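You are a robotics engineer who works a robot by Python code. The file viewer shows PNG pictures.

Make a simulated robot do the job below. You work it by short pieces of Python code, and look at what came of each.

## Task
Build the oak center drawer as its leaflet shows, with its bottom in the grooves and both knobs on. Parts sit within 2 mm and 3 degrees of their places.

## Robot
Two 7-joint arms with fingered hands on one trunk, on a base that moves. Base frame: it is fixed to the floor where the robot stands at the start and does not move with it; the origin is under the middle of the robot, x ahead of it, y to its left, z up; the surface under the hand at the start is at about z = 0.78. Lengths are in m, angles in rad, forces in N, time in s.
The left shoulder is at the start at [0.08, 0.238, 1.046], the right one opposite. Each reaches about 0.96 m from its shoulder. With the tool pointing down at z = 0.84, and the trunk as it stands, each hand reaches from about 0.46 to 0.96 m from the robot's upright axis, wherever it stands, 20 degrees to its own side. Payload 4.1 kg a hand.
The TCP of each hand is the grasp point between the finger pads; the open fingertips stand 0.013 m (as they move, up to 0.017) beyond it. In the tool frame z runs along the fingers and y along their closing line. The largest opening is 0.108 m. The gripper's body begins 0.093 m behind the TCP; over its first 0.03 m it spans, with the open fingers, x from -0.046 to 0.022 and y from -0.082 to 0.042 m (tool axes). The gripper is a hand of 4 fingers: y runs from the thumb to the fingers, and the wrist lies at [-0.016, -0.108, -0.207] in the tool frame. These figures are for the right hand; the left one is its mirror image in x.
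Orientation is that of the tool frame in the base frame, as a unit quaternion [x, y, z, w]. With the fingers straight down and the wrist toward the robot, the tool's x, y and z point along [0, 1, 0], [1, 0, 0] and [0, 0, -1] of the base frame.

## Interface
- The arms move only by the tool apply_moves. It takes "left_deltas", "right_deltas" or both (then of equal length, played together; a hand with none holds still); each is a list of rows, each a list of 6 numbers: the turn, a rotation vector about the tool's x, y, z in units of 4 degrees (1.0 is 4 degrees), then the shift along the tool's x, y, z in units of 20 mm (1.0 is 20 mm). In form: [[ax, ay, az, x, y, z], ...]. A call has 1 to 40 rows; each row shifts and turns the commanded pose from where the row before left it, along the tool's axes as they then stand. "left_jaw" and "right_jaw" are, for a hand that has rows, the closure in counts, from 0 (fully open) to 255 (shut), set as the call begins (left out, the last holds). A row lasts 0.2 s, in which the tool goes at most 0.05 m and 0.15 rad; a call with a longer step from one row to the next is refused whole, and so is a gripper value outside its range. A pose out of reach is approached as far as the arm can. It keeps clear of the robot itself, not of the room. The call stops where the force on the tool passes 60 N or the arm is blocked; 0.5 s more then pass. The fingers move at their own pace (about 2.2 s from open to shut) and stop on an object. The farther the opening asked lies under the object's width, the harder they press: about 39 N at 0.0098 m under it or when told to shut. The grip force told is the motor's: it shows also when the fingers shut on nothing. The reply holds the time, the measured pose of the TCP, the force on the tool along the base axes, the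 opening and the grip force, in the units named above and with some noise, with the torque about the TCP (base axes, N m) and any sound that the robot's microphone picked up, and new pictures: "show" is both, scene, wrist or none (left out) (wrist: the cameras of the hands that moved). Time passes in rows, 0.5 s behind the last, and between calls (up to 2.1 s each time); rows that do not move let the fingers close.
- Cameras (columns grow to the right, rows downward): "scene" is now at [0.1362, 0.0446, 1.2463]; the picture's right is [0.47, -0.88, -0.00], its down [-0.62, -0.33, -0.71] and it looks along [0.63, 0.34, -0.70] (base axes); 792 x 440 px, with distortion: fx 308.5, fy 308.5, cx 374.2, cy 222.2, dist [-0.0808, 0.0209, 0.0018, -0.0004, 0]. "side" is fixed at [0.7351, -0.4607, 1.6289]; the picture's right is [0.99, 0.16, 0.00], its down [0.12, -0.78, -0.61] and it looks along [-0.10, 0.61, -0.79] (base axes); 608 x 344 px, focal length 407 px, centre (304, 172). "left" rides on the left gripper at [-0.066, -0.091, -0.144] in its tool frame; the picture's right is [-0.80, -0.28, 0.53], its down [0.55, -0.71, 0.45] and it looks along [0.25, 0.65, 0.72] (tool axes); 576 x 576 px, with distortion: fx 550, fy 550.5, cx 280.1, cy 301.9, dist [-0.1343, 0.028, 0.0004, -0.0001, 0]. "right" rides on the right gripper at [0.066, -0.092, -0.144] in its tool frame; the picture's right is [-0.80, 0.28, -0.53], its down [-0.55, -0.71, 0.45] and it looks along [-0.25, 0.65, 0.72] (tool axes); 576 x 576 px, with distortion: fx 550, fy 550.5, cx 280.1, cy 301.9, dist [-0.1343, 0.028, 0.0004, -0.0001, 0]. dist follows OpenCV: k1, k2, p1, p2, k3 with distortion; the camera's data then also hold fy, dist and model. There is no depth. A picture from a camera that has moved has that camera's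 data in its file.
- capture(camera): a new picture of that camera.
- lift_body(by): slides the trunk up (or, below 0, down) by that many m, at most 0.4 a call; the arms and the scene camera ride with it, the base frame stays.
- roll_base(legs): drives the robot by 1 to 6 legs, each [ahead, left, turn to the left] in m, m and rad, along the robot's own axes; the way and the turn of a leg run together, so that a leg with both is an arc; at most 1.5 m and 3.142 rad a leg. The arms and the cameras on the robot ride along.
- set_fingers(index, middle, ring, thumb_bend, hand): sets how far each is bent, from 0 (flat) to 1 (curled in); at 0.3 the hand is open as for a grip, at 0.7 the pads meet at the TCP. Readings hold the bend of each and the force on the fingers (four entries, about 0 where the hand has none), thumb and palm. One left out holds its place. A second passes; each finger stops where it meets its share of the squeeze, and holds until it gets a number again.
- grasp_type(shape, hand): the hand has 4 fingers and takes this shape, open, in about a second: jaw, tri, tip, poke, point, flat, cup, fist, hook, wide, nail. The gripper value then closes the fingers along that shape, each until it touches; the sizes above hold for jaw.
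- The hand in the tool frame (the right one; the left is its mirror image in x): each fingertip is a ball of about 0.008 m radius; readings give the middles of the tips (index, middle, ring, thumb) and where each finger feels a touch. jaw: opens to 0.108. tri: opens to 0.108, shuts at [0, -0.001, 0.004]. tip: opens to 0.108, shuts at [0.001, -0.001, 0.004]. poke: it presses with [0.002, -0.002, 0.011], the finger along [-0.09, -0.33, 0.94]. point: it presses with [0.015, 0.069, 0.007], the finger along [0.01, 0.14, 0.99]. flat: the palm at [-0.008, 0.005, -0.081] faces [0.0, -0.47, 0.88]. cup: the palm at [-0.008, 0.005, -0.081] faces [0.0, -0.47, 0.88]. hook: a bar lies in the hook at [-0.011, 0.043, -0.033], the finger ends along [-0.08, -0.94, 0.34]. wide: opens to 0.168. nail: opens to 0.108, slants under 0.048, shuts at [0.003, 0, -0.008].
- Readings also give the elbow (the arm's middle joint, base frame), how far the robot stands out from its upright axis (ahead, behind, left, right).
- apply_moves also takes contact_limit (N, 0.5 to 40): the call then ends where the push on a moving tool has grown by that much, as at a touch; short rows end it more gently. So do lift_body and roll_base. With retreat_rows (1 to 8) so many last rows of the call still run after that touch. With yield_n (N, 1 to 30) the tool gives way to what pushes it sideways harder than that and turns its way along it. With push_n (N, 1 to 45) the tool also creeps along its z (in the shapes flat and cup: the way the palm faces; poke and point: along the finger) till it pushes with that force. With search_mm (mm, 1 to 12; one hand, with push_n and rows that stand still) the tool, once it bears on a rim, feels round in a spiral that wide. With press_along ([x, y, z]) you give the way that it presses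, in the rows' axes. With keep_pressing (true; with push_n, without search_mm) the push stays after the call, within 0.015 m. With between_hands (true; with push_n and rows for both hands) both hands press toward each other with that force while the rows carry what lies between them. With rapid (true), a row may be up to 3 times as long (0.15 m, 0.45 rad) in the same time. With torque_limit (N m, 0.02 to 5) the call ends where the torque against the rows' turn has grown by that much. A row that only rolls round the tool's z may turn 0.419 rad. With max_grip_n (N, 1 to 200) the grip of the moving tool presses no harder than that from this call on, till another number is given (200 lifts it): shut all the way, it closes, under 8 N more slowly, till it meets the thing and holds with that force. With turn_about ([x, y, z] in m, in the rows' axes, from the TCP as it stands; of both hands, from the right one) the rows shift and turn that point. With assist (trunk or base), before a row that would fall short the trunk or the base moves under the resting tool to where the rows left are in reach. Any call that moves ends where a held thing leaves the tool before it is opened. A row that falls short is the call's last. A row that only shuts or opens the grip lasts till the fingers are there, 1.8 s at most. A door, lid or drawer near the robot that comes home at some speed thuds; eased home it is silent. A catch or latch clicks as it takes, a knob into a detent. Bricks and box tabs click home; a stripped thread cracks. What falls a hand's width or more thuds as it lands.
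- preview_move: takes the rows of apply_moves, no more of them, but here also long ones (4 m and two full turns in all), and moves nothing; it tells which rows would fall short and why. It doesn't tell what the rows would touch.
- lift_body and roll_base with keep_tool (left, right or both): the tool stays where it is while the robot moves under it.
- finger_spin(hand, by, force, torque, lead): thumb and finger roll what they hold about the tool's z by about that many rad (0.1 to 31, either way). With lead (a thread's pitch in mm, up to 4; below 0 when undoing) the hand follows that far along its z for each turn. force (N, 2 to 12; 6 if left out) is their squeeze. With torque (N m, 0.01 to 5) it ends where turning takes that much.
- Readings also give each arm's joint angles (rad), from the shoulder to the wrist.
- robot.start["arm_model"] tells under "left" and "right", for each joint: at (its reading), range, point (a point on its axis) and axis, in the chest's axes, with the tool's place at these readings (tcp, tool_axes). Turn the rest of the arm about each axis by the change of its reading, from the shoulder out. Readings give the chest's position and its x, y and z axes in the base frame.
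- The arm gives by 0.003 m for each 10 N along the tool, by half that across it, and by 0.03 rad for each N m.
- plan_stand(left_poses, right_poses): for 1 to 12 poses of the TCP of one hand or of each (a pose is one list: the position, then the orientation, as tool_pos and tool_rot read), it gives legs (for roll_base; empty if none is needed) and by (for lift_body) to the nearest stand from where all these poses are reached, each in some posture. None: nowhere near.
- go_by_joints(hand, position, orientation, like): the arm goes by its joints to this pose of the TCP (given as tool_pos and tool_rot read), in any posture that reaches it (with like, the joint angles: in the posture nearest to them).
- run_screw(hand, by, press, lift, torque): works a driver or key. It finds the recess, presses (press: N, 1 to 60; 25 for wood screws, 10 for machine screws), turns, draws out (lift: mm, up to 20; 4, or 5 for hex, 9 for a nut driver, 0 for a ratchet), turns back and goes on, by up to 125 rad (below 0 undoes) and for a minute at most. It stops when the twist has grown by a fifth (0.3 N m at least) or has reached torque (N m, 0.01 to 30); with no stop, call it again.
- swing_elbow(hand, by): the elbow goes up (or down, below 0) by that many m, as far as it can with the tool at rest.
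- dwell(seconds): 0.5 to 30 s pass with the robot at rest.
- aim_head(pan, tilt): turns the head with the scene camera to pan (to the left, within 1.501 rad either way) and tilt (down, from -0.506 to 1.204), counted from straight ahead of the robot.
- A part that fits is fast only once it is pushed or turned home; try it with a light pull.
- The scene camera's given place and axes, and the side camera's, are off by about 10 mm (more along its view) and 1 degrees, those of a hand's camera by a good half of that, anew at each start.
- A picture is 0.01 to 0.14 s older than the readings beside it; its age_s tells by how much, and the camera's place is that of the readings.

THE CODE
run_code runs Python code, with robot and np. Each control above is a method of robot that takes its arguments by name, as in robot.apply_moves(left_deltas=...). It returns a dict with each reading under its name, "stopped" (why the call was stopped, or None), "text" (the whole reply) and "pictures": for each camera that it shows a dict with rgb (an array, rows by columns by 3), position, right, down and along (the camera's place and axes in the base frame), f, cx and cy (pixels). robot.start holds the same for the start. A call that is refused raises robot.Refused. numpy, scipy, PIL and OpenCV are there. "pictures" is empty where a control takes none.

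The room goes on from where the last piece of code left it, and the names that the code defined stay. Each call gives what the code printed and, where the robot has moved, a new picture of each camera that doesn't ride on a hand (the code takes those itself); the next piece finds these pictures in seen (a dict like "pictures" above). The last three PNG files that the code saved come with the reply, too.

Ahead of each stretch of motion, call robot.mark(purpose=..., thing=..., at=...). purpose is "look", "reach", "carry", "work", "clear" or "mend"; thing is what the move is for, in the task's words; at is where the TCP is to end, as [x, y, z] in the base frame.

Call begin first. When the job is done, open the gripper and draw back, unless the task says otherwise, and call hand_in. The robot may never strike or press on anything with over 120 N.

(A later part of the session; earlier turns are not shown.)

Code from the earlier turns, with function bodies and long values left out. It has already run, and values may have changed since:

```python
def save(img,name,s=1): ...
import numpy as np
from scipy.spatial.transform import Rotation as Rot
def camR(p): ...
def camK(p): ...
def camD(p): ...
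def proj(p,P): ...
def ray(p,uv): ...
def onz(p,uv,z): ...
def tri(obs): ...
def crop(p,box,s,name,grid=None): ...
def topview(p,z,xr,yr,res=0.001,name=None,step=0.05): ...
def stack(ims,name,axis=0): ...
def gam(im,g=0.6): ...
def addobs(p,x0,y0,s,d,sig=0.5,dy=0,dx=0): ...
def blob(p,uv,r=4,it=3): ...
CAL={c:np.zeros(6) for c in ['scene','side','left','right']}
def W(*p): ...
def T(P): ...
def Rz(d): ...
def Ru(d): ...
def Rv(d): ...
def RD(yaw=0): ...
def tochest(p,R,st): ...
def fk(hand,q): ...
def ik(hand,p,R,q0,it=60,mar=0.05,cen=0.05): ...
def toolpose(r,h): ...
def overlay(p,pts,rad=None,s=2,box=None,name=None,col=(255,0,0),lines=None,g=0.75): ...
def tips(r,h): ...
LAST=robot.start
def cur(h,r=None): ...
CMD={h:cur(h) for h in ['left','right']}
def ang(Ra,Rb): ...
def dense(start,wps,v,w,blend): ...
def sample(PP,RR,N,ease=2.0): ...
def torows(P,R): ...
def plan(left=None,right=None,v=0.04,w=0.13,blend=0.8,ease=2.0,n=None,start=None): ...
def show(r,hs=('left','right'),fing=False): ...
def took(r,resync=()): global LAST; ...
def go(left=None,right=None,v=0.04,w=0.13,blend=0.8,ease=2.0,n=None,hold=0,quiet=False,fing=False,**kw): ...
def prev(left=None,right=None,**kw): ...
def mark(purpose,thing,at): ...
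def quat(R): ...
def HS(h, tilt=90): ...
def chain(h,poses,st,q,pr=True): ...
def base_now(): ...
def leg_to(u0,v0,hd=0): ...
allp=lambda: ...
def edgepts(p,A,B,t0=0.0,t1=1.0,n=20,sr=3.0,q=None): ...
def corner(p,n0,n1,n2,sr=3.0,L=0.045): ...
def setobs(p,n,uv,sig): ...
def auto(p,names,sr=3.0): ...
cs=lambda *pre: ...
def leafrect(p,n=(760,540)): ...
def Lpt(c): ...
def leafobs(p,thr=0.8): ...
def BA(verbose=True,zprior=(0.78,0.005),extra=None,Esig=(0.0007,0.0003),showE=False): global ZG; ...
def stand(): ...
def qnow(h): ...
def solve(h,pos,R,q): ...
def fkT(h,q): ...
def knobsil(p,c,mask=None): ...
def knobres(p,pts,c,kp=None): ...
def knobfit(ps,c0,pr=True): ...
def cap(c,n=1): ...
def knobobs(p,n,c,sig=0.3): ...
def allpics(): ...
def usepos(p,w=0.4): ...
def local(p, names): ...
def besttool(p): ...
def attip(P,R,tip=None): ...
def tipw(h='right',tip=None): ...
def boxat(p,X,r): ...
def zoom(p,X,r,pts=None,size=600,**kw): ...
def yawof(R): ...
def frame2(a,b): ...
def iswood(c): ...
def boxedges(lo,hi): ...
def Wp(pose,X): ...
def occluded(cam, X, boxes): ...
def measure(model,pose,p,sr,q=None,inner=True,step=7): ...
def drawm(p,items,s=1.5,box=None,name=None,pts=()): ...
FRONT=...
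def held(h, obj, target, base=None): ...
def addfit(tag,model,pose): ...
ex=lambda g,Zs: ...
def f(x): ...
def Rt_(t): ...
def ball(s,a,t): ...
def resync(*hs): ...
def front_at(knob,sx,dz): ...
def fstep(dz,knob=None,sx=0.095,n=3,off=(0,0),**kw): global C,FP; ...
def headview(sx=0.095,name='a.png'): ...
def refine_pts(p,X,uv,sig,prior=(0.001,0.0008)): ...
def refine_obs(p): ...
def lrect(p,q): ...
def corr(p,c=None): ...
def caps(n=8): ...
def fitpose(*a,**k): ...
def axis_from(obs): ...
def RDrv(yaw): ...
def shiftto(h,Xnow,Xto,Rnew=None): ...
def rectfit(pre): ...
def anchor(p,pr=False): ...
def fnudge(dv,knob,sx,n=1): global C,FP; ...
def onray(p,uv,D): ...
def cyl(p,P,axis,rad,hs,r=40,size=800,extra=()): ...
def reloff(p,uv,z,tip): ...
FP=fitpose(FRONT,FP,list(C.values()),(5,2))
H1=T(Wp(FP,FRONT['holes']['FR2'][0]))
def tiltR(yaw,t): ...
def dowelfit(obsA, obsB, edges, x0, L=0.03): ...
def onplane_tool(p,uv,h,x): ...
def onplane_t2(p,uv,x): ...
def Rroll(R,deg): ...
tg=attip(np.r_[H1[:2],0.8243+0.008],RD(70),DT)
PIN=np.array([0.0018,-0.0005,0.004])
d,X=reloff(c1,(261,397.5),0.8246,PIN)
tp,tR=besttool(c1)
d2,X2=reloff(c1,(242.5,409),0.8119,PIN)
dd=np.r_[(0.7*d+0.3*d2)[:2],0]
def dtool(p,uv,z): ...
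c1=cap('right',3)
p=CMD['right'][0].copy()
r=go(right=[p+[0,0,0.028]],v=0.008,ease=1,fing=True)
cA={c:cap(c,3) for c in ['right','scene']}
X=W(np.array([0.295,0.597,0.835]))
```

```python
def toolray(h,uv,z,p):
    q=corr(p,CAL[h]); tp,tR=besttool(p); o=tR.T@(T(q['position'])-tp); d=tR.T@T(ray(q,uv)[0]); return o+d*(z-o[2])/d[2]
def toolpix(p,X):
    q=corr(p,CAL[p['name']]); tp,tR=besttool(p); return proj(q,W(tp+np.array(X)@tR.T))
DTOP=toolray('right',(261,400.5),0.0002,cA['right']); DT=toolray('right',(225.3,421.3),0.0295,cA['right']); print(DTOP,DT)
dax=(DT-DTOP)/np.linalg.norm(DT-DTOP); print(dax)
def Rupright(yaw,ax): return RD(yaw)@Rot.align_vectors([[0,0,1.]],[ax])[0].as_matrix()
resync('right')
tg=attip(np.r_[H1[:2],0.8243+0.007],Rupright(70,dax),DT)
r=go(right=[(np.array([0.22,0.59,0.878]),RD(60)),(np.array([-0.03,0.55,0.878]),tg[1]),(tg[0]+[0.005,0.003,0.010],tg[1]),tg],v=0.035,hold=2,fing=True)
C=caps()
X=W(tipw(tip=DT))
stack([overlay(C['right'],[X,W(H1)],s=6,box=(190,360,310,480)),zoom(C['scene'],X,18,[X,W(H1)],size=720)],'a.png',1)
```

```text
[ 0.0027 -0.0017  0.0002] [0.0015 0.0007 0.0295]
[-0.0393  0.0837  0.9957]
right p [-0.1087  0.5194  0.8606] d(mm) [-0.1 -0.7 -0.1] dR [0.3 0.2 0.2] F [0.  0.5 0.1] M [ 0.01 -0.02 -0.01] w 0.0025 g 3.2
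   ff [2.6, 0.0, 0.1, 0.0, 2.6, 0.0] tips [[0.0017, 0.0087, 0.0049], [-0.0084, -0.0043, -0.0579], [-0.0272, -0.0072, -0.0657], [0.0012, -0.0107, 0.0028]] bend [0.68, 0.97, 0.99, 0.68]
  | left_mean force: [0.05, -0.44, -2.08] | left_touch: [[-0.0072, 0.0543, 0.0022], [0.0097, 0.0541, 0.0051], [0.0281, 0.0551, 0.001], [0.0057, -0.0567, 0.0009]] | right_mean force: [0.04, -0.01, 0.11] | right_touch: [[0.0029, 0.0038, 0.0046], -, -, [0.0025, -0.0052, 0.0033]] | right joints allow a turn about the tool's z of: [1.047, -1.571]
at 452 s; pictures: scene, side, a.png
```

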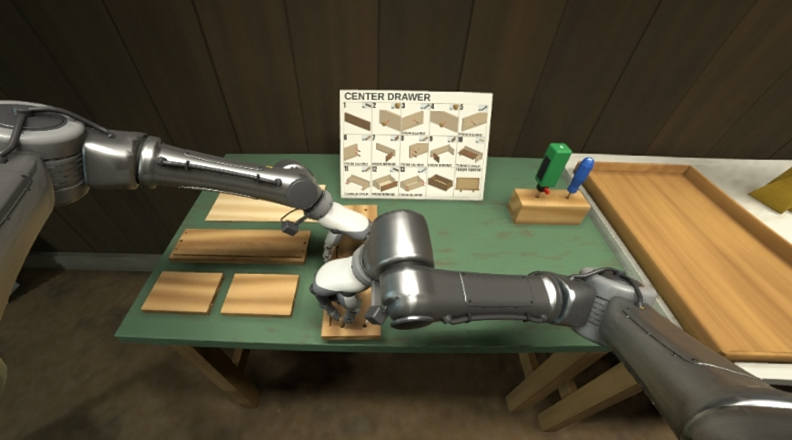

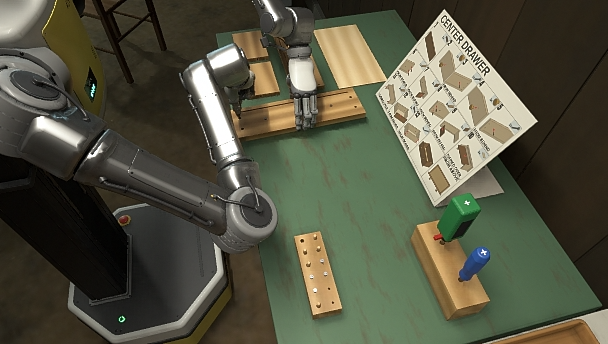

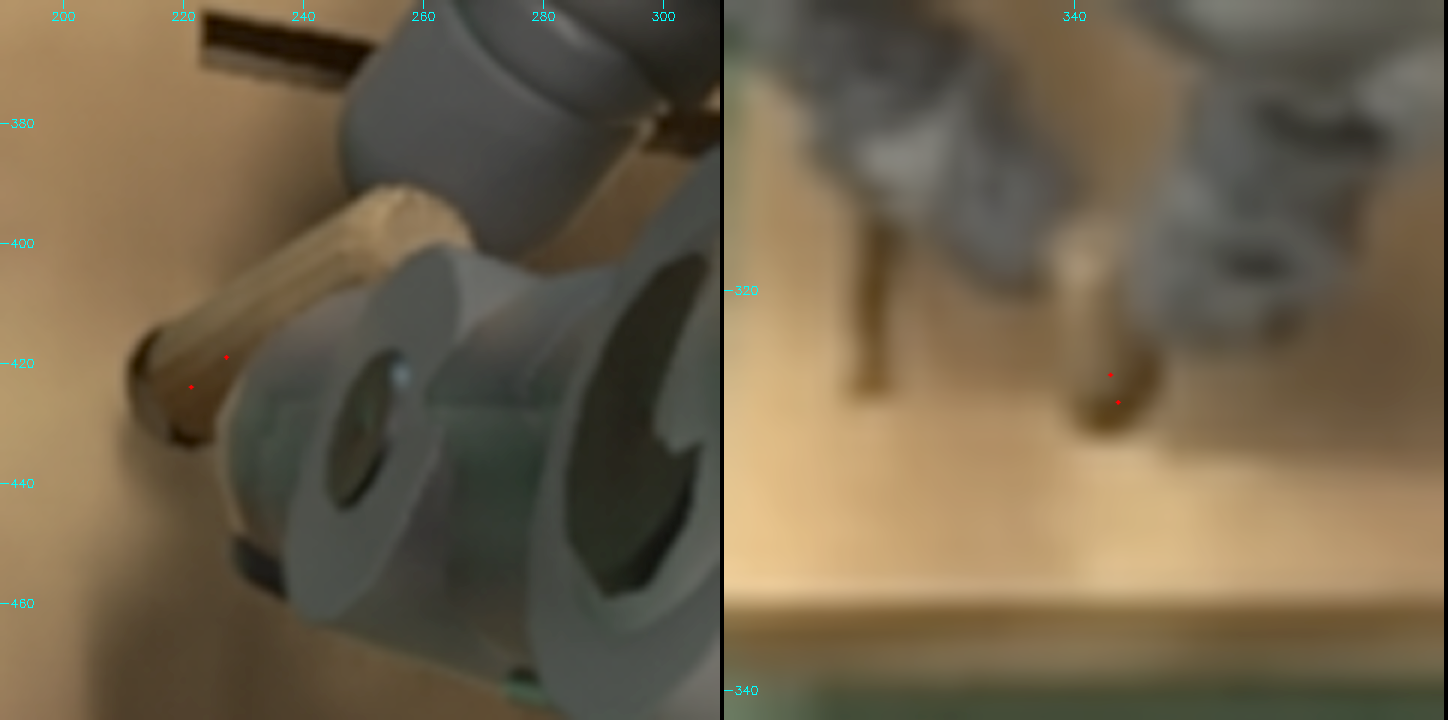

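```python
DTOP=toolray('right',(259,400),0.0003,C['right']); DT=toolray('right',(222.5,422.8),0.0296,C['right']); print(DTOP,DT)
tp,tR=besttool(C['right']); qq=corr(C['right'],CAL['right']); Hh=T(onz(qq,(220,424),0.8243)[0]); E=tp+tR@DT
print('end',E,'hole',Hh,'axis',tR@(DT-DTOP)/0.0293)
FP=fitpose(FRONT,FP,list(C.values()),(4,2),pr=False); print(T(Wp(FP,FRONT['holes']['FR2'][0])),T(onz(corr(C['right']),(220,424),0.8243)[0]))
d=np.r_[(Hh-E)[:2],0]; p=CMD['right'][0]+d
mark('work','dowel',p-[0,0,0.018])
r=go(right=[p+[0,0,-0.003],p+[0,0,-0.02]],v=0.002,ease=0,blend=0.2,contact_limit=2,fing=True)
c1=cap('right',2); print(tipw(tip=DT))
stack([overlay(c1,[],s=6,box=(190,360,310,480))],'a.png',1)
```

```text
[ 0.0033 -0.0019  0.0003] [ 0.0022 -0.0003  0.0296]
end [-0.1068  0.5149  0.8317] hole [-0.1084  0.5169  0.8243] axis [ 0.0254 -0.0095 -1.0018]
[-0.1081  0.5168  0.8244] [-0.1078  0.5164  0.8243]
STOPPED: stopped in row 8 (right hand): the force on the tool changed by as much as was asked; the commanded pose now lies on the row's line, as far along as the tool got
right p [-0.1083  0.5217  0.8499] d(mm) [ 1.9 -0.4  9.2] dR [0.3 0.2 0.2] F [-0.5  1.2 -0.7] M [ 0.03  0.03 -0.01] w 0.0026 g 2.9
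   ff [2.8, 0.1, 0.0, 0.0, 2.2, 0.1] tips [[0.0017, 0.0087, 0.0049], [-0.0084, -0.0043, -0.0579], [-0.0272, -0.0072, -0.0657], [0.0012, -0.0107, 0.0028]] bend [0.68, 0.97, 0.99, 0.68]
  | left_touch: [[-0.0091, 0.0549, 0.0033], [0.0088, 0.0555, 0.0053], [0.0273, 0.055, 0.001], [0.0072, -0.0574, 0.001]] | right_touch: [[0.0031, 0.0029, 0.0049], -, -, [0.0031, -0.0045, 0.0036]] | right joints allow a turn about the tool's z of: [1.047, -1.571] | stopped in row 8 (right hand): the force on the tool changed by as much as was asked; the commanded pose now lies on the row's line, as far along as the tool got
[-0.107   0.5177  0.8205]
at 454 s; pictures: scene, side, a.png
```

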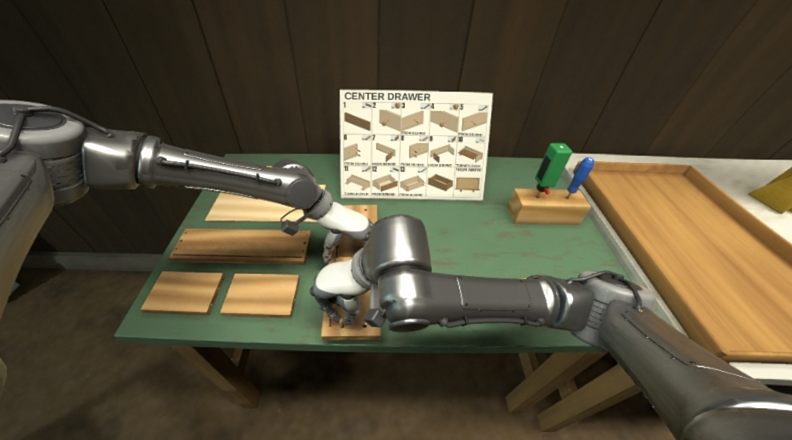

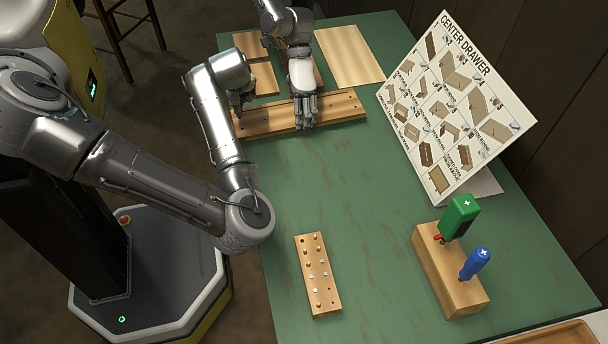

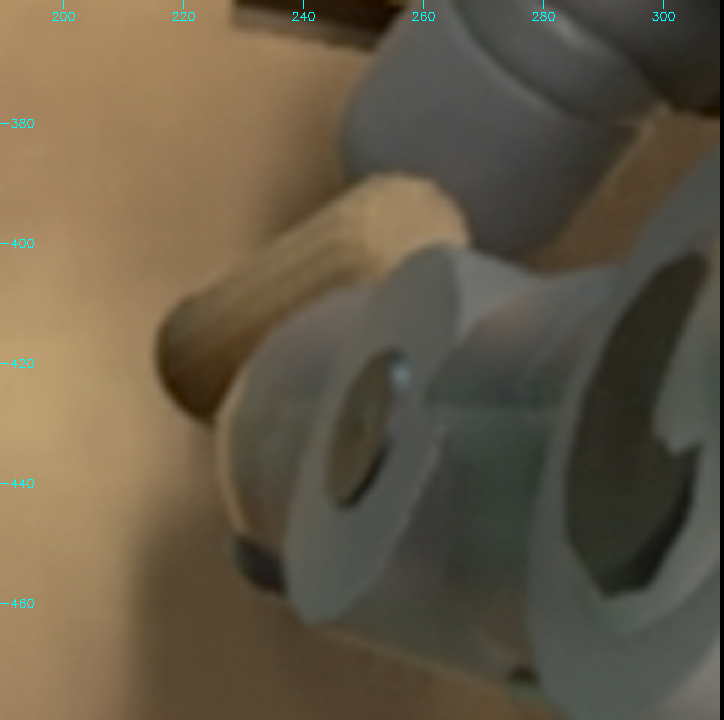

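```python
p=CMD['right'][0]+[-0.0005,-0.0005,0]
r=go(right=[p+[0,0,-0.009]],v=0.002,ease=0,contact_limit=4,fing=True)
c1=cap('right',2); print(tipw(tip=DT))
stack([overlay(c1,[],s=6,box=(190,360,310,480))],'a.png',1)
```

```text
STOPPED: stopped in row 5 (right hand): the force on the tool changed by as much as was asked; the commanded pose now lies on the row's line, as far along as the tool got
right p [-0.1091  0.5214  0.8449] d(mm) [-0.3  0.2  4. ] dR [-0. -0. -0.] F [-0.2  3.   0.8] M [ 0.02  0.05 -0.03] w 0.0038 g 4.4
   ff [4.5, 0.0, 0.0, 0.1, 4.2, 0.0] tips [[0.0016, 0.0087, 0.0039], [-0.0091, -0.0031, -0.06], [-0.0269, -0.0065, -0.0687], [0.0012, -0.0107, 0.0028]] bend [0.68, 0.99, 1.0, 0.67]
  | left_touch: [[-0.0084, 0.0548, 0.0025], [0.0087, 0.0549, 0.005], [0.0271, 0.0547, 0.0009], [0.008, -0.0571, 0.0016]] | right_touch: [[0.0022, 0.0032, 0.0053], -, -, [0.0029, -0.0052, 0.0023]] | right joints allow a turn about the tool's z of: [1.047, -1.571] | stopped in row 5 (right hand): the force on the tool changed by as much as was asked; the commanded pose now lies on the row's line, as far along as the tool got
[-0.1077  0.5174  0.8155]
at 455 s; pictures: scene, side, a.png
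```

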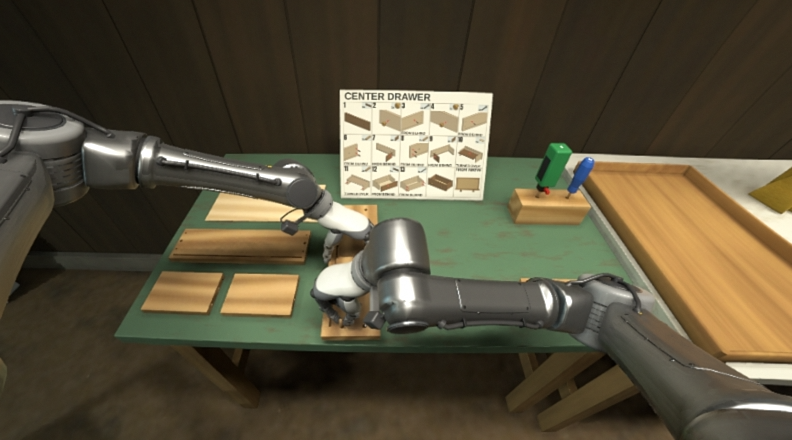

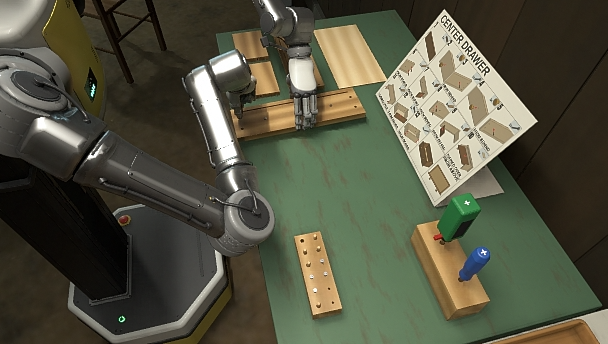

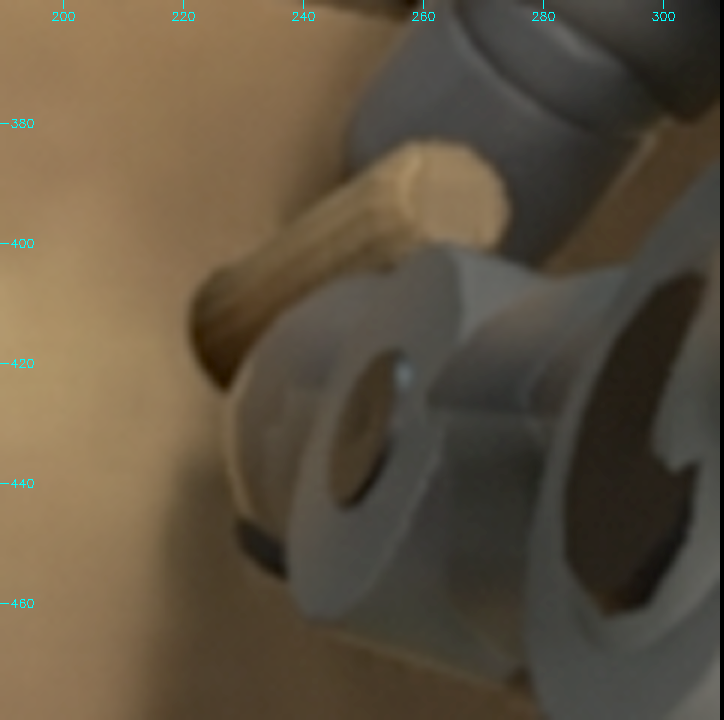

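```python
POKE=np.array([0.002,-0.002,0.011]); PAX=np.array([-0.09,-0.33,0.94]); PAX/=np.linalg.norm(PAX)
p,R=CMD['right']
go(right=[p],n=2,ease=0,right_jaw=200,quiet=True)
c0=cap('right',2)
RP=Rupright(70,PAX)
tg=attip(np.r_[H1[:2],0.8503+0.008],RP,POKE)
print(tg[0])
r=go(right=[p+[0,0,0.022],(tg[0]+[0,0,0.003],RP)],left=[CMD['left'][0]+[0,0,-0.003]])
r=took(robot.grasp_type(shape='poke',hand='right')); show(r,['right'],True)
C=caps(4)
X=W(np.r_[H1[:2],0.8503])
stack([overlay(c0,[],s=5,box=(190,360,310,480)),zoom(C['right'],X,60,[X,W(H1),W(tipw(tip=POKE))],size=600),zoom(C['scene'],X,15,[X,W(H1),W(tipw(tip=POKE))],size=600)],'a.png',1)
```

```text
[-0.1052  0.5192  0.8691]
left p [-0.0959  0.6728  0.8242] d(mm) [-2.  -0.1  2.7] dR [-0.3 -0.1 -0.2] F [0.  1.1 1.8] M [-0.06  0.02 -0.03] w 0.1026 g 38.5
right p [-0.105   0.5181  0.8722] d(mm) [ 0.3 -1.2  0.1] dR [-0.4 -0.6  0.1] F [-0.1  0.2  0.6] M [ 0.01 -0.   -0.02] w 0.0228 g 0.0
  | left_touch: [[-0.0087, 0.0551, 0.0023], [0.0097, 0.0539, 0.0054], [0.0276, 0.055, 0.0017], [0.0072, -0.0569, 0.0018]] | left joints allow a turn about the tool's z of: [2.793, -0.175] | right joints allow a turn about the tool's z of: [1.571, -5.236]
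right p [-0.105   0.5179  0.8724] d(mm) [ 0.3 -1.4  0.3] dR [-0.4 -0.6  0.1] F [ 0.1 -0.5 -0.2] M [-0.01  0.01  0.  ] w 0.0 g 0.0
   ff [0.0, 0.0, 0.0, 0.1, 0.0, 0.1] tips [[0.0015, 0.0066, 0.0052], [-0.0102, -0.0039, -0.0447], [-0.0274, -0.0082, -0.0539], [0.0071, -0.0014, -0.0438]] bend [0.67, 0.89, 0.92, 1.0]
  | left_touch: [[-0.0097, 0.0552, 0.003], [0.01, 0.0542, 0.0048], [0.0274, 0.0545, 0.0016], [0.0068, -0.057, 0.0024]]
at 461 s; pictures: scene, side, a.png
```

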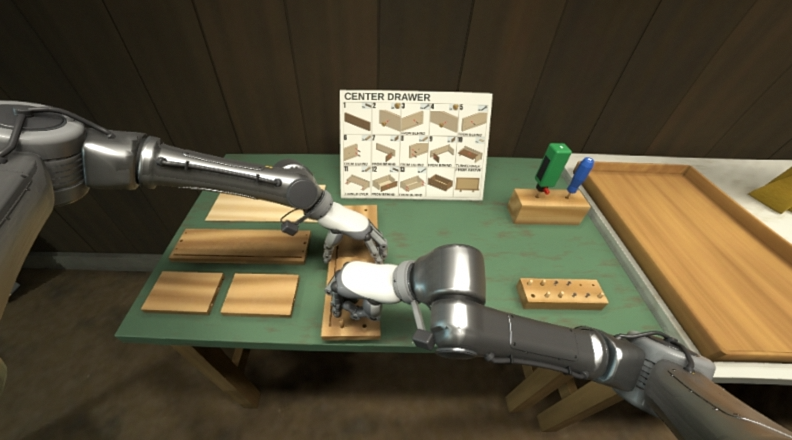

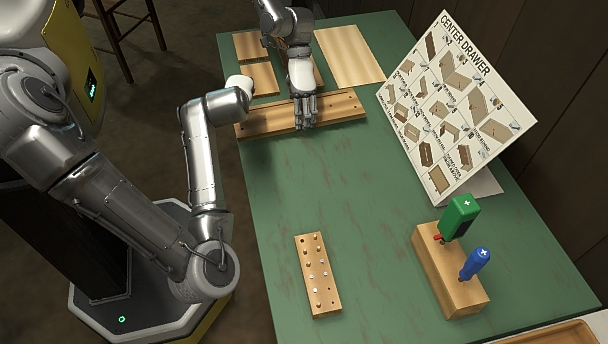

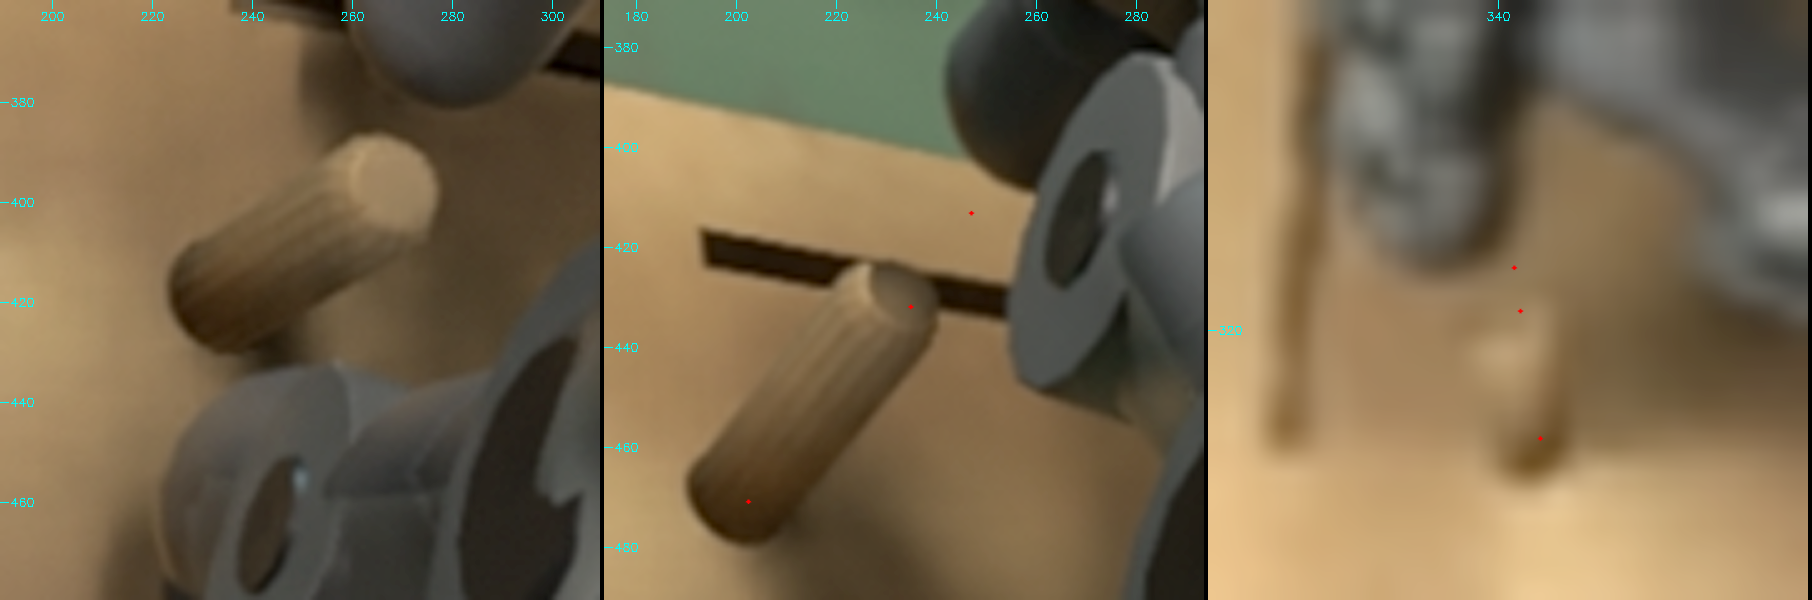

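```python
Xt,res=tri([(corr(C['right']),(233.5,429.5)),(corr(C['scene']),(340.3,320.8))]); Xt=T(Xt); print(Xt,res)
hb=T(onz(corr(C['right']),(200.7,468.7),0.8243)[0]); print('base',hb)
BALL=np.array([0.0015,0.0062,0.0052])
d,X=reloff(C['right'],(233.5,429.5),Xt[2],BALL); print(d)
p=CMD['right'][0]+np.r_[d[:2],0]
mark('work','dowel',p-[0,0,0.02])
r=go(right=[p+[0,0,-0.004],p+[0,0,-0.034]],v=0.002,ease=0,blend=0.2,contact_limit=25,fing=True)
show(r,['left'])
c1=cap('right',2); print(tipw(tip=BALL))
stack([overlay(c1,[],s=6,box=(190,360,310,480))],'a.png',1)
```

```text
[-0.109   0.5152  0.8498] [array([-4. , -0.3]), array([ 0.2, -0.8])]
base [-0.1087  0.5163  0.8243]
[ 0.0037 -0.0014 -0.02  ]
STOPPED: stopped in row 18 (right hand): the force on the tool changed by as much as was asked; the commanded pose now lies on the row's line, as far along as the tool got
right p [-0.1026  0.5165  0.8499] d(mm) [-1.  -1.3 11.8] dR [0.1 0.4 0.5] F [-0.2  0.1  2.4] M [0.03 0.04 0.01] w 0.0 g 0.0
   ff [3.1, 0.1, 0.0, 0.1, 0.0, 0.0] tips [[0.0022, 0.001, 0.0031], [-0.0098, -0.0036, -0.0511], [-0.0269, -0.0088, -0.0602], [0.0061, -0.0026, -0.0446]] bend [0.71, 0.93, 0.95, 1.0]
  | left_touch: [[-0.0084, 0.0541, 0.0033], [0.009, 0.0549, 0.0049], [0.0273, 0.0552, 0.0009], [0.0077, -0.0579, 0.0022]] | right_touch: [[0.0012, 0.0025, 0.011], -, -, -] | right joints allow a turn about the tool's z of: [1.571, -5.236] | stopped in row 18 (right hand): the force on the tool changed by as much as was asked; the commanded pose now lies on the row's line, as far along as the tool got
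STOPPED: stopped in row 18 (right hand): the force on the tool changed by as much as was asked; the commanded pose now lies on the row's line, as far along as the tool got
left p [-0.0952  0.6729  0.824 ] d(mm) [-1.3  0.1  2.5] dR [-0.2 -0.3 -0.2] F [ 0.6 -0.2 -5. ] M [-0.02  0.01  0.1 ] w 0.102 g 39.2
  | left_touch: [[-0.0084, 0.0541, 0.0033], [0.009, 0.0549, 0.0049], [0.0273, 0.0552, 0.0009], [0.0077, -0.0579, 0.0022]] | right_touch: [[0.0012, 0.0025, 0.011], -, -, -] | right joints allow a turn about the tool's z of: [1.571, -5.236] | stopped in row 18 (right hand): the force on the tool changed by as much as was asked; the commanded pose now lies on the row's line, as far along as the tool got
[-0.1104  0.5173  0.8472]
at 465 s; pictures: scene, side, a.png
```

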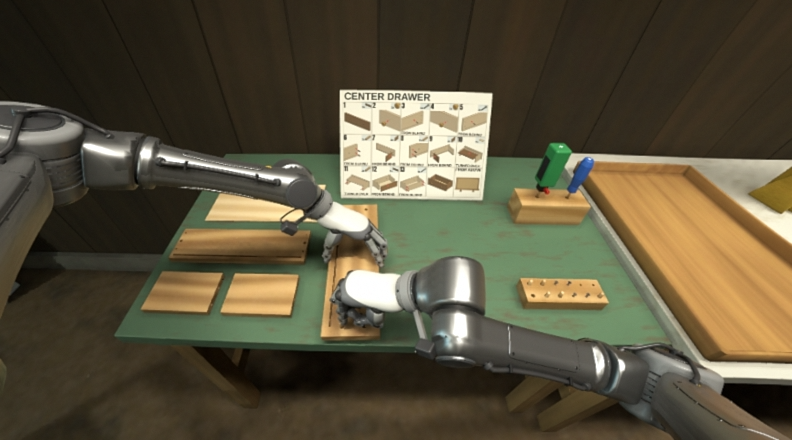

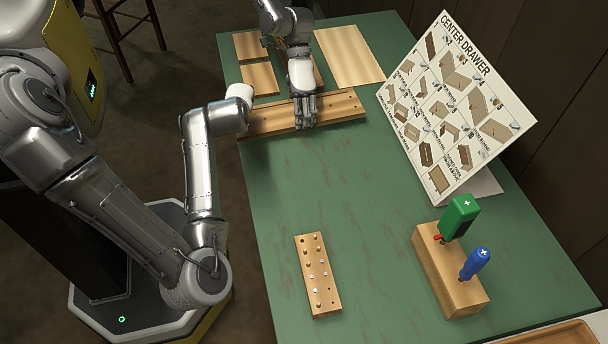

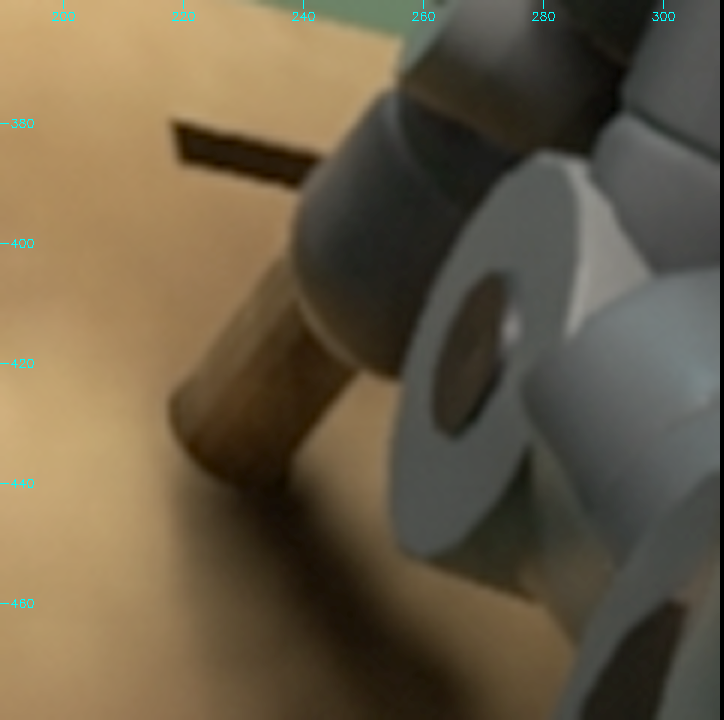

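```python
C=caps(6); FP=fitpose(FRONT,FP,list(C.values()),(5,2))
Hb=T(Wp(FP,FRONT['holes']['FR2'][0])); print(Hb)
print(LAST['text'][-600:])
stack([cyl(C['right'],Hb,FP[1][:,2],0.004,[0,0.016],r=40,size=720),cyl(C['scene'],Hb,FP[1][:,2],0.004,[0,0.016],r=15,size=720)],'a.png',1)
```

```text
fit [-0.0919  0.6791  0.8251] rot [  1.31  -0.21 -88.5 ] sd [0.24 0.25 0.28] [0.08 0.11 0.07]
    left 37 edge mad 0.15 holes [[0.1, 1.8]] cam [ 0.1 -0.2  0. ]
    right 84 edge mad 0.20 holes [[0.0, -0.1]] cam [-0.  -0.2 -0.2]
    scene 35 edge mad 0.13 holes [[-0.6, -0.2]] cam [-0.1  0.   0. ]
    side 43 edge mad 0.20 holes [[-0.0, 0.3], [0.6, 0.0], [0.2, -0.4], [0.2, -0.5]] cam [0.1 0.1 0. ]
[-0.1091  0.5162  0.8228]
, -1.063, 2.347, 0.585, -0.901, 0.328]
right_elbow: [0.4934, -0.2013, 0.9189]
right joints allow a turn about the tool's z of: [1.571, -5.236]
trunk travel left (down, up): [-0.696, 0.244]
robot x, y, heading: [0.0745, 0.0832, 0.408]
stands out: [0.655, 0.289, 0.489, 0.502]
chest position: [0.0773, 0.0846, 1.1886]
chest axes: [[0.9181, 0.3964, -0.0038], [-0.3964, 0.9181, -0.0001], [0.0034, 0.0016, 1.0]]
head pan, tilt: [0.002, 0.801]
stopped in row 18 (right hand): the force on the tool changed by as much as was asked; the commanded pose now lies on the row's line, as far along as the tool got
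at 465 s; pictures: a.png
```

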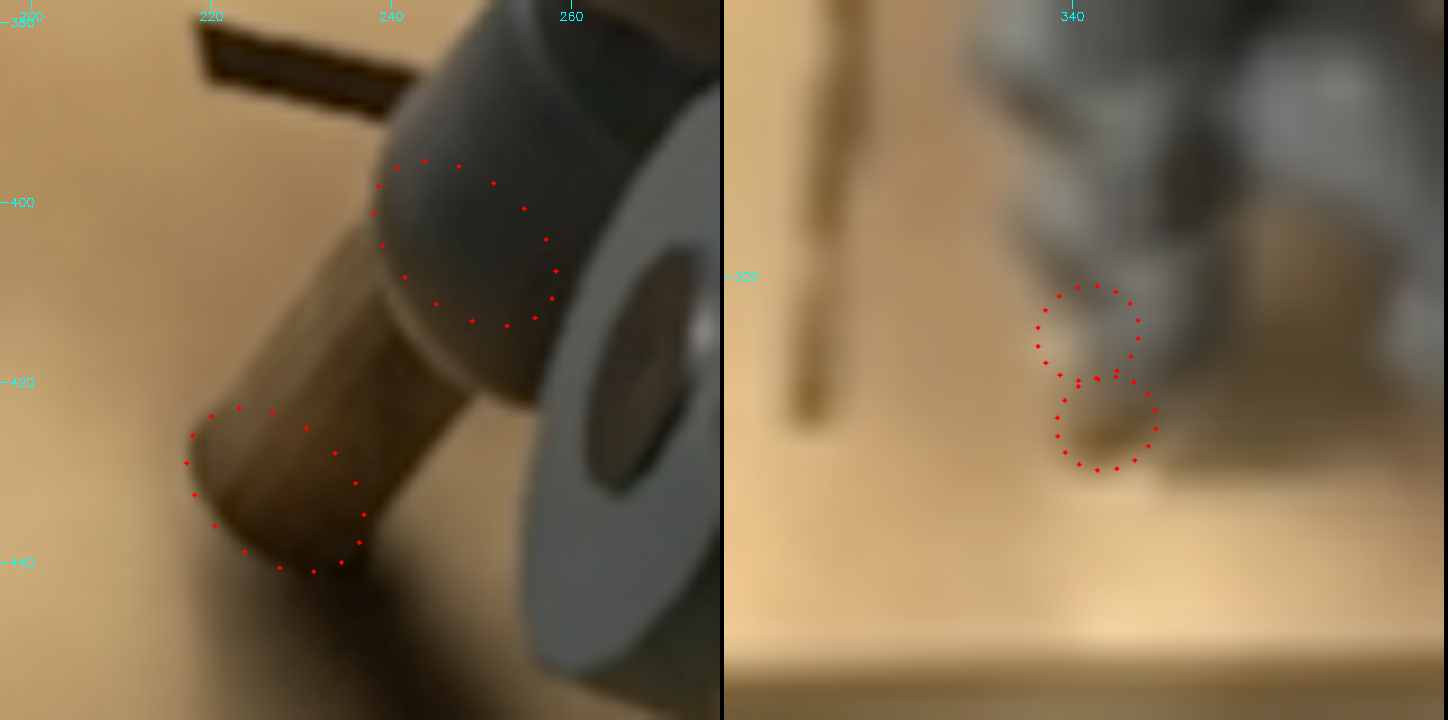

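```python
p=CMD['right'][0].copy(); z0=cur('right')[0][2]
r=go(left=[CMD['left'][0]+[0,0,-0.005]],right=[p+[-0.001,0,0.001]],n=2,ease=0,hold=1)
r=go(right=[p+[-0.001,0,-0.02]],v=0.002,ease=0,contact_limit=38,fing=True)
show(r,['left'])
C=caps(6); FP=fitpose(FRONT,FP,list(C.values()),(5,2),pr=False)
Hb=T(Wp(FP,FRONT['holes']['FR2'][0])); pt,Rt=cur('right')
print(Hb,np.degrees(Rot.from_matrix(FP[1]).as_rotvec()),'touch z',(pt+Rt@r['right_touch'][0]) if r.get('right_touch') else None)
stack([cyl(C['right'],Hb,FP[1][:,2],0.004,[0,0.016],r=40,size=720)],'a.png',1)
```

```text
left p [-0.0958  0.6734  0.8233] d(mm) [-1.8  0.5  6.8] dR [-0.1 -0.3 -0.1] F [-0.2 -1.9  4.6] M [-0.01  0.17  0.12] w 0.1032 g 38.6
right p [-0.1042  0.5162  0.8506] d(mm) [-0.6 -0.3 -0.3] dR [-0.4 -0.5 -0.6] F [-0.5  0.   2. ] M [-0.01 -0.02  0.02] w 0.0 g 0.1
  | left_touch: [[-0.0087, 0.0539, 0.0034], [0.0093, 0.055, 0.0053], [0.028, 0.0548, 0.0013], [0.0084, -0.0568, 0.0015]] | right_touch: [[0.0, 0.0014, 0.0115], -, -, -] | left joints allow a turn about the tool's z of: [2.793, 0.0] | right joints allow a turn about the tool's z of: [1.571, -5.236]
right p [-0.1027  0.5176  0.8329] d(mm) [0.9 1.1 3. ] dR [-0.1 -0.6 -0.6] F [ 2.7 -2.3  7.6] M [-0.01 -0.04  0.03] w 0.0 g 0.1
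   ff [8.2, 0.0, 0.0, 0.1, 0.1, 0.1] tips [[0.0031, -0.0034, 0.0022], [-0.0098, -0.0036, -0.0511], [-0.0269, -0.0088, -0.0602], [0.006, -0.0036, -0.0438]] bend [0.71, 0.93, 0.95, 1.0]
  | left_touch: [[-0.0089, 0.0542, 0.0021], [0.0084, 0.0544, 0.0047], [0.0267, 0.0555, 0.0006], [0.0084, -0.0574, 0.0014]] | right_touch: [[0.0006, 0.0007, 0.0082], -, -, -] | right joints allow a turn about the tool's z of: [1.571, -5.236]
left p [-0.0956  0.6739  0.8234] d(mm) [-1.7  1.   6.9] dR [ 0.2 -0.4 -0.6] F [-2.3  0.1  5.2] M [-0.01  0.09 -0.2 ] w 0.1029 g 38.8
  | left_touch: [[-0.0089, 0.0542, 0.0021], [0.0084, 0.0544, 0.0047], [0.0267, 0.0555, 0.0006], [0.0084, -0.0574, 0.0014]] | right_touch: [[0.0006, 0.0007, 0.0082], -, -, -] | right joints allow a turn about the tool's z of: [1.571, -5.236]
[-0.1119  0.5175  0.8228] [  1.3641  -1.0259 -89.1372] touch z [-0.1062  0.5175  0.8255]
at 469 s; pictures: scene, side, a.png
```

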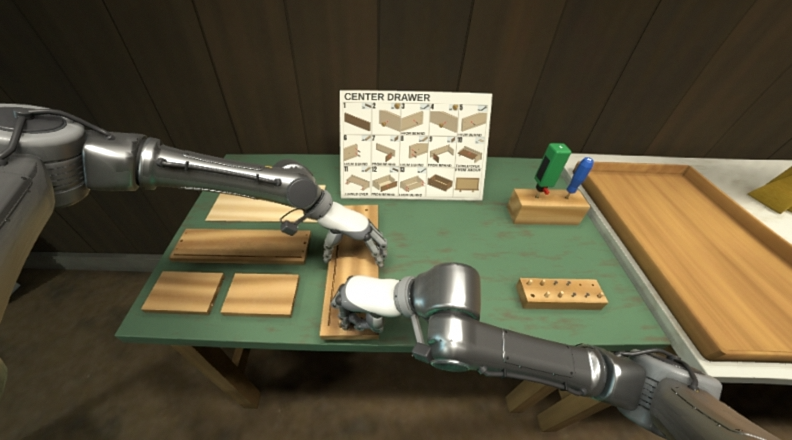

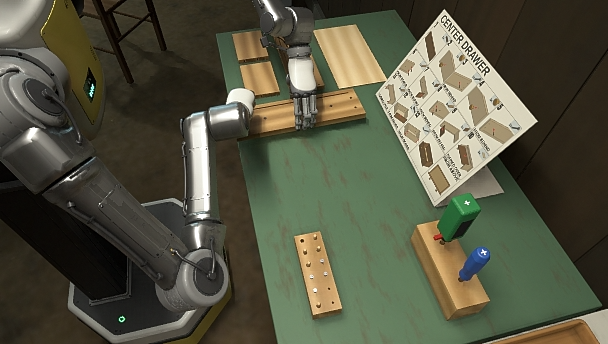

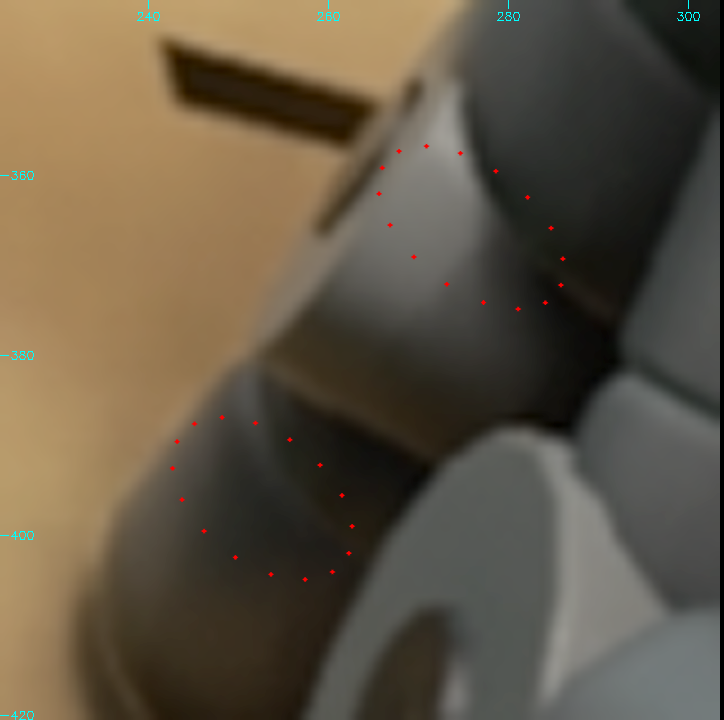

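```python
p,R=CMD['right']
mark('clear','dowel',p+[0.03,0,0.05])
r=go(right=[p+[0.008,0,0.006],p+[0.02,0,0.04],(p+[0.07,0.01,0.06],RD(65))],left=[CMD['left'][0]+[0,0,0.003]],v=0.02)
C=caps(6); FP=fitpose(FRONT,FP,list(C.values()),(5,2))
Hb=T(Wp(FP,FRONT['holes']['FR2'][0])); print(Hb)
stack([cyl(C['right'],Hb,FP[1][:,2],0.004,[0,0.017],r=40,size=640),cyl(C['scene'],Hb,FP[1][:,2],0.004,[0,0.017],r=15,size=600),cyl(C['side'],Hb,FP[1][:,2],0.004,[0,0.017],r=15,size=600)],'a.png',1)
stack([gam(C['right']['rgb'],.8),gam(C['left']['rgb'],.8)],'b.png',1)
```

```text
left p [-0.0946  0.6747  0.8294] d(mm) [-0.7  1.9  9.9] dR [0.2 1.2 0.2] F [-1.5 -2.6 11.4] M [0.05 0.95 0.29] w 0.0437 g 30.0
right p [-0.033   0.5272  0.8894] d(mm) [ 0.6  0.7 -0.5] dR [-0.5 -0.5 -0.3] F [0.1 0.7 0.3] M [ 0.01 -0.02  0.03] w 0.0 g 0.1
  | left_touch: [[-0.0101, 0.0358, -0.0104], [0.009, 0.036, -0.012], -, [0.0071, -0.03, 0.0112]] | left joints allow a turn about the tool's z of: [2.793, 0.0] | right joints allow a turn about the tool's z of: [0.873, -4.014]
fit [-0.094   0.6769  0.8301] rot [ -2.19   1.87 -89.37] sd [0.28 0.56 0.79] [0.17 0.52 0.15]
    left 34 edge mad 0.05 holes  cam [-0. -0. -0.]
    right 5 edge mad 1.09 holes  cam [-0.1 -0.1 -0. ]
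    scene 14 edge mad 0.13 holes  cam [ 0.  0. -0.]
    side 1 edge mad 0.76 holes [[0.3, -1.3]] cam [-0.  0.  0.]
[-0.1137  0.5142  0.8316]
at 472 s; pictures: scene, side, a.png, b.png
```

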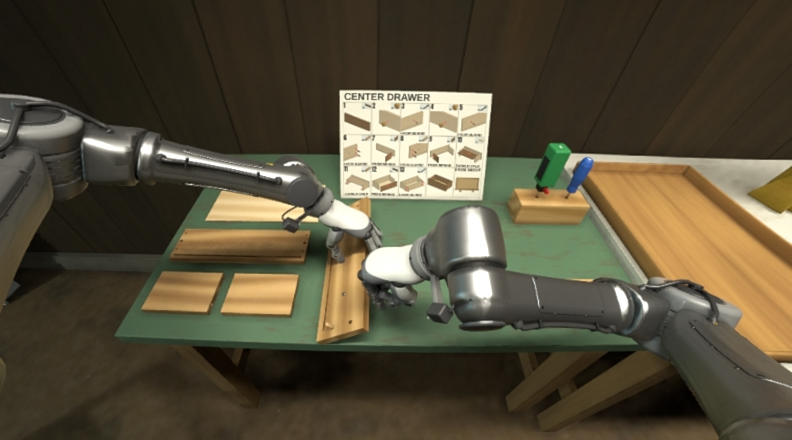

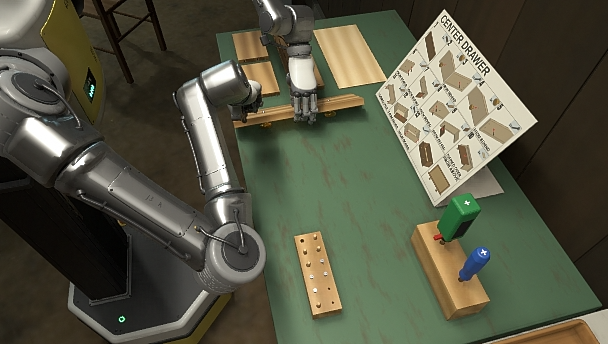

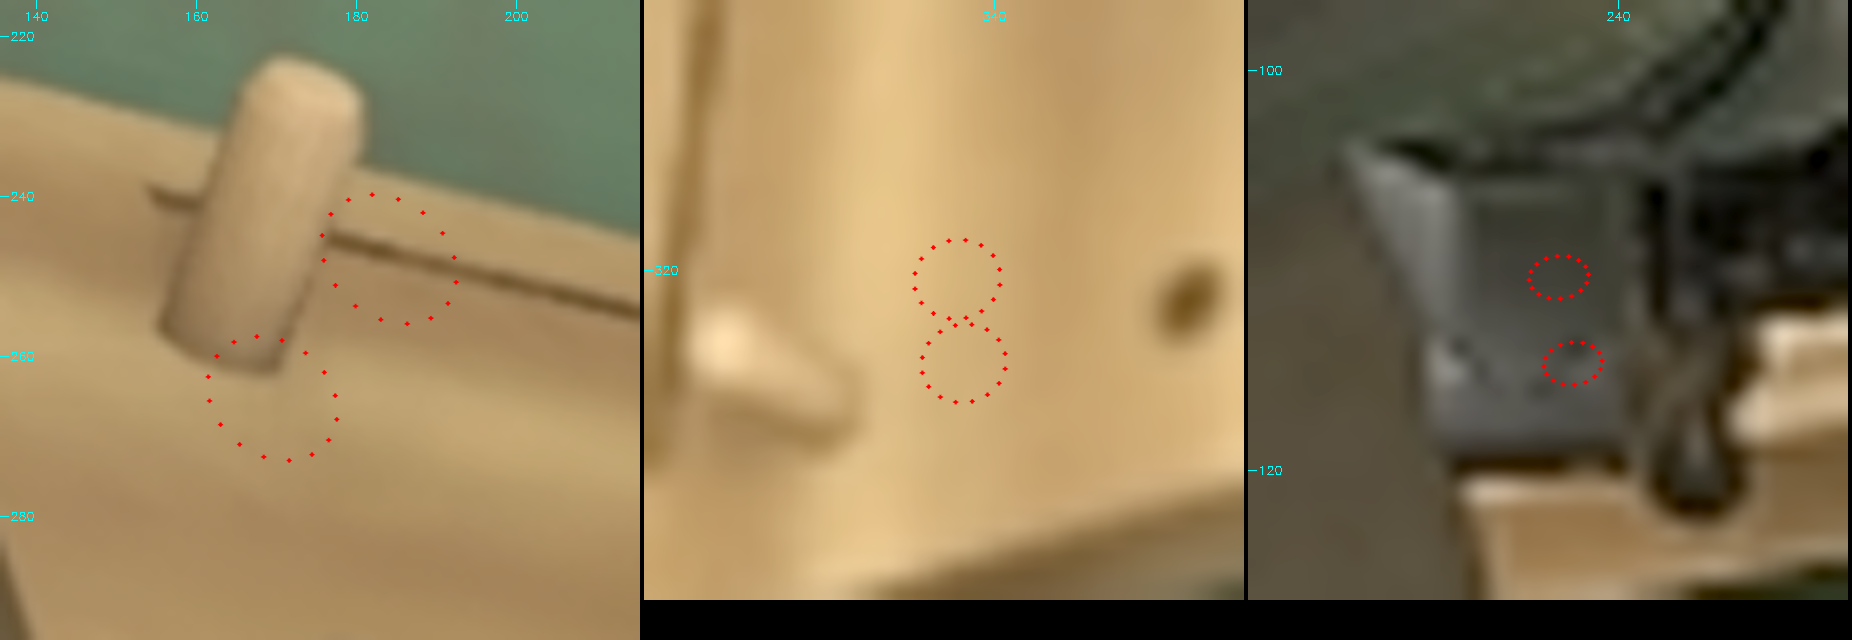

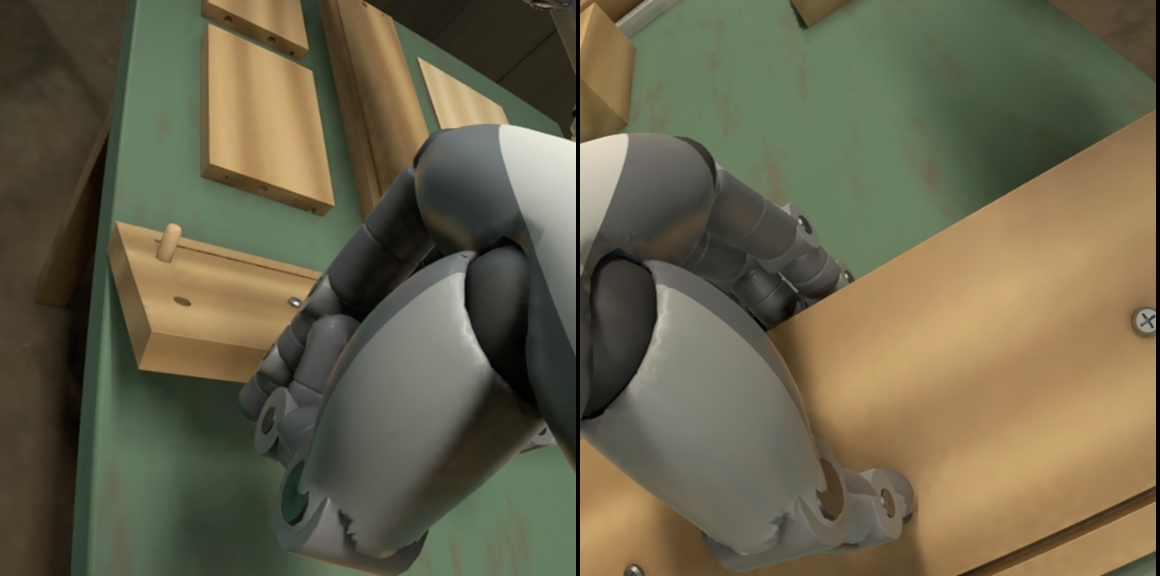

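```python
R0=Rz(-89.4); piv=np.array([-0.0925-0.016,0.678,0.781])
def rolled(a): 
    Rr=Rv(a); return (piv+Rr@(np.array([-0.0925,0.678,0.8243])-piv),Rr@R0)
g=rolled(-29); print(g[0],T(Wp(g,(0.1625,0.0215,0))),T(Wp(g,(0.1625,-0.0215,0))))
a1,_=tri([(corr(C['right']),(182,301)),(corr(C['scene']),(349.6,321.6))]); print('FR1',T(a1),_)
g=(g[0]+T(a1)-T(Wp(g,(0.1625,0.0215,0))),g[1])
FRONTc={'boxes':FRONT['boxes'],'holes':{k:v for k,v in FRONT['holes'].items() if k in('FR1','FL1','FL2')}}
FT=fitpose(FRONTc,g,list(C.values()),(12,8,4,2))
print('roll',np.degrees(np.arcsin(FT[1][2,1])),'pitch',np.degrees(np.arcsin(FT[1][2,0])),'corners',[T(Wp(FT,c)).round(4) for c in [(0.18,-0.0603,-0.018),(-0.18,-0.0603,-0.018),(0,0.0517,0),(0,0.0517,-0.018),(0.095,-0.016,-0.0435),(-0.095,-0.016,-0.0435)]])
Hb=T(Wp(FT,FRONT['holes']['FR2'][0]))
stack([drawm(C['right'],[(FRONTc,FT)],s=1.2),cyl(C['right'],Hb,FT[1][:,2],0.004,[0,0.017],r=35,size=700)],'a.png',1)
```

```text
[-0.1155  0.678   0.8266] [-0.0952  0.5157  0.8379] [-0.1328  0.5153  0.817 ]
FR1 [-0.0924  0.5177  0.8381] [array([-0.2,  0. ]), array([-0., -0.])]
fit [-0.1122  0.6795  0.8276] rot [ 26.62 -26.14 -86.36] sd [0.24 0.28 0.32] [0.08 0.09 0.06]
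    left 24 edge mad 0.06 holes  cam [-0.2  0.  -0.1]
    right 112 edge mad 0.19 holes [[0.2, -0.1]] cam [ 0.  -0.2  0.1]
    scene 54 edge mad 0.12 holes [[0.0, -0.1]] cam [0. 0. 0.]
    side 46 edge mad 0.32 holes  cam [ 0.  0. -0.]
roll 33.7470747545844 pitch -0.06204998520152096 corners [array([-0.1497,  0.4989,  0.7789]), array([-0.155 ,  0.8589,  0.7793]), array([-0.0692,  0.6801,  0.8563]), array([-0.0592,  0.6802,  0.8413]), array([-0.0999,  0.5847,  0.7824]), array([-0.1027,  0.7747,  0.7826])]
at 472 s; pictures: a.png
```

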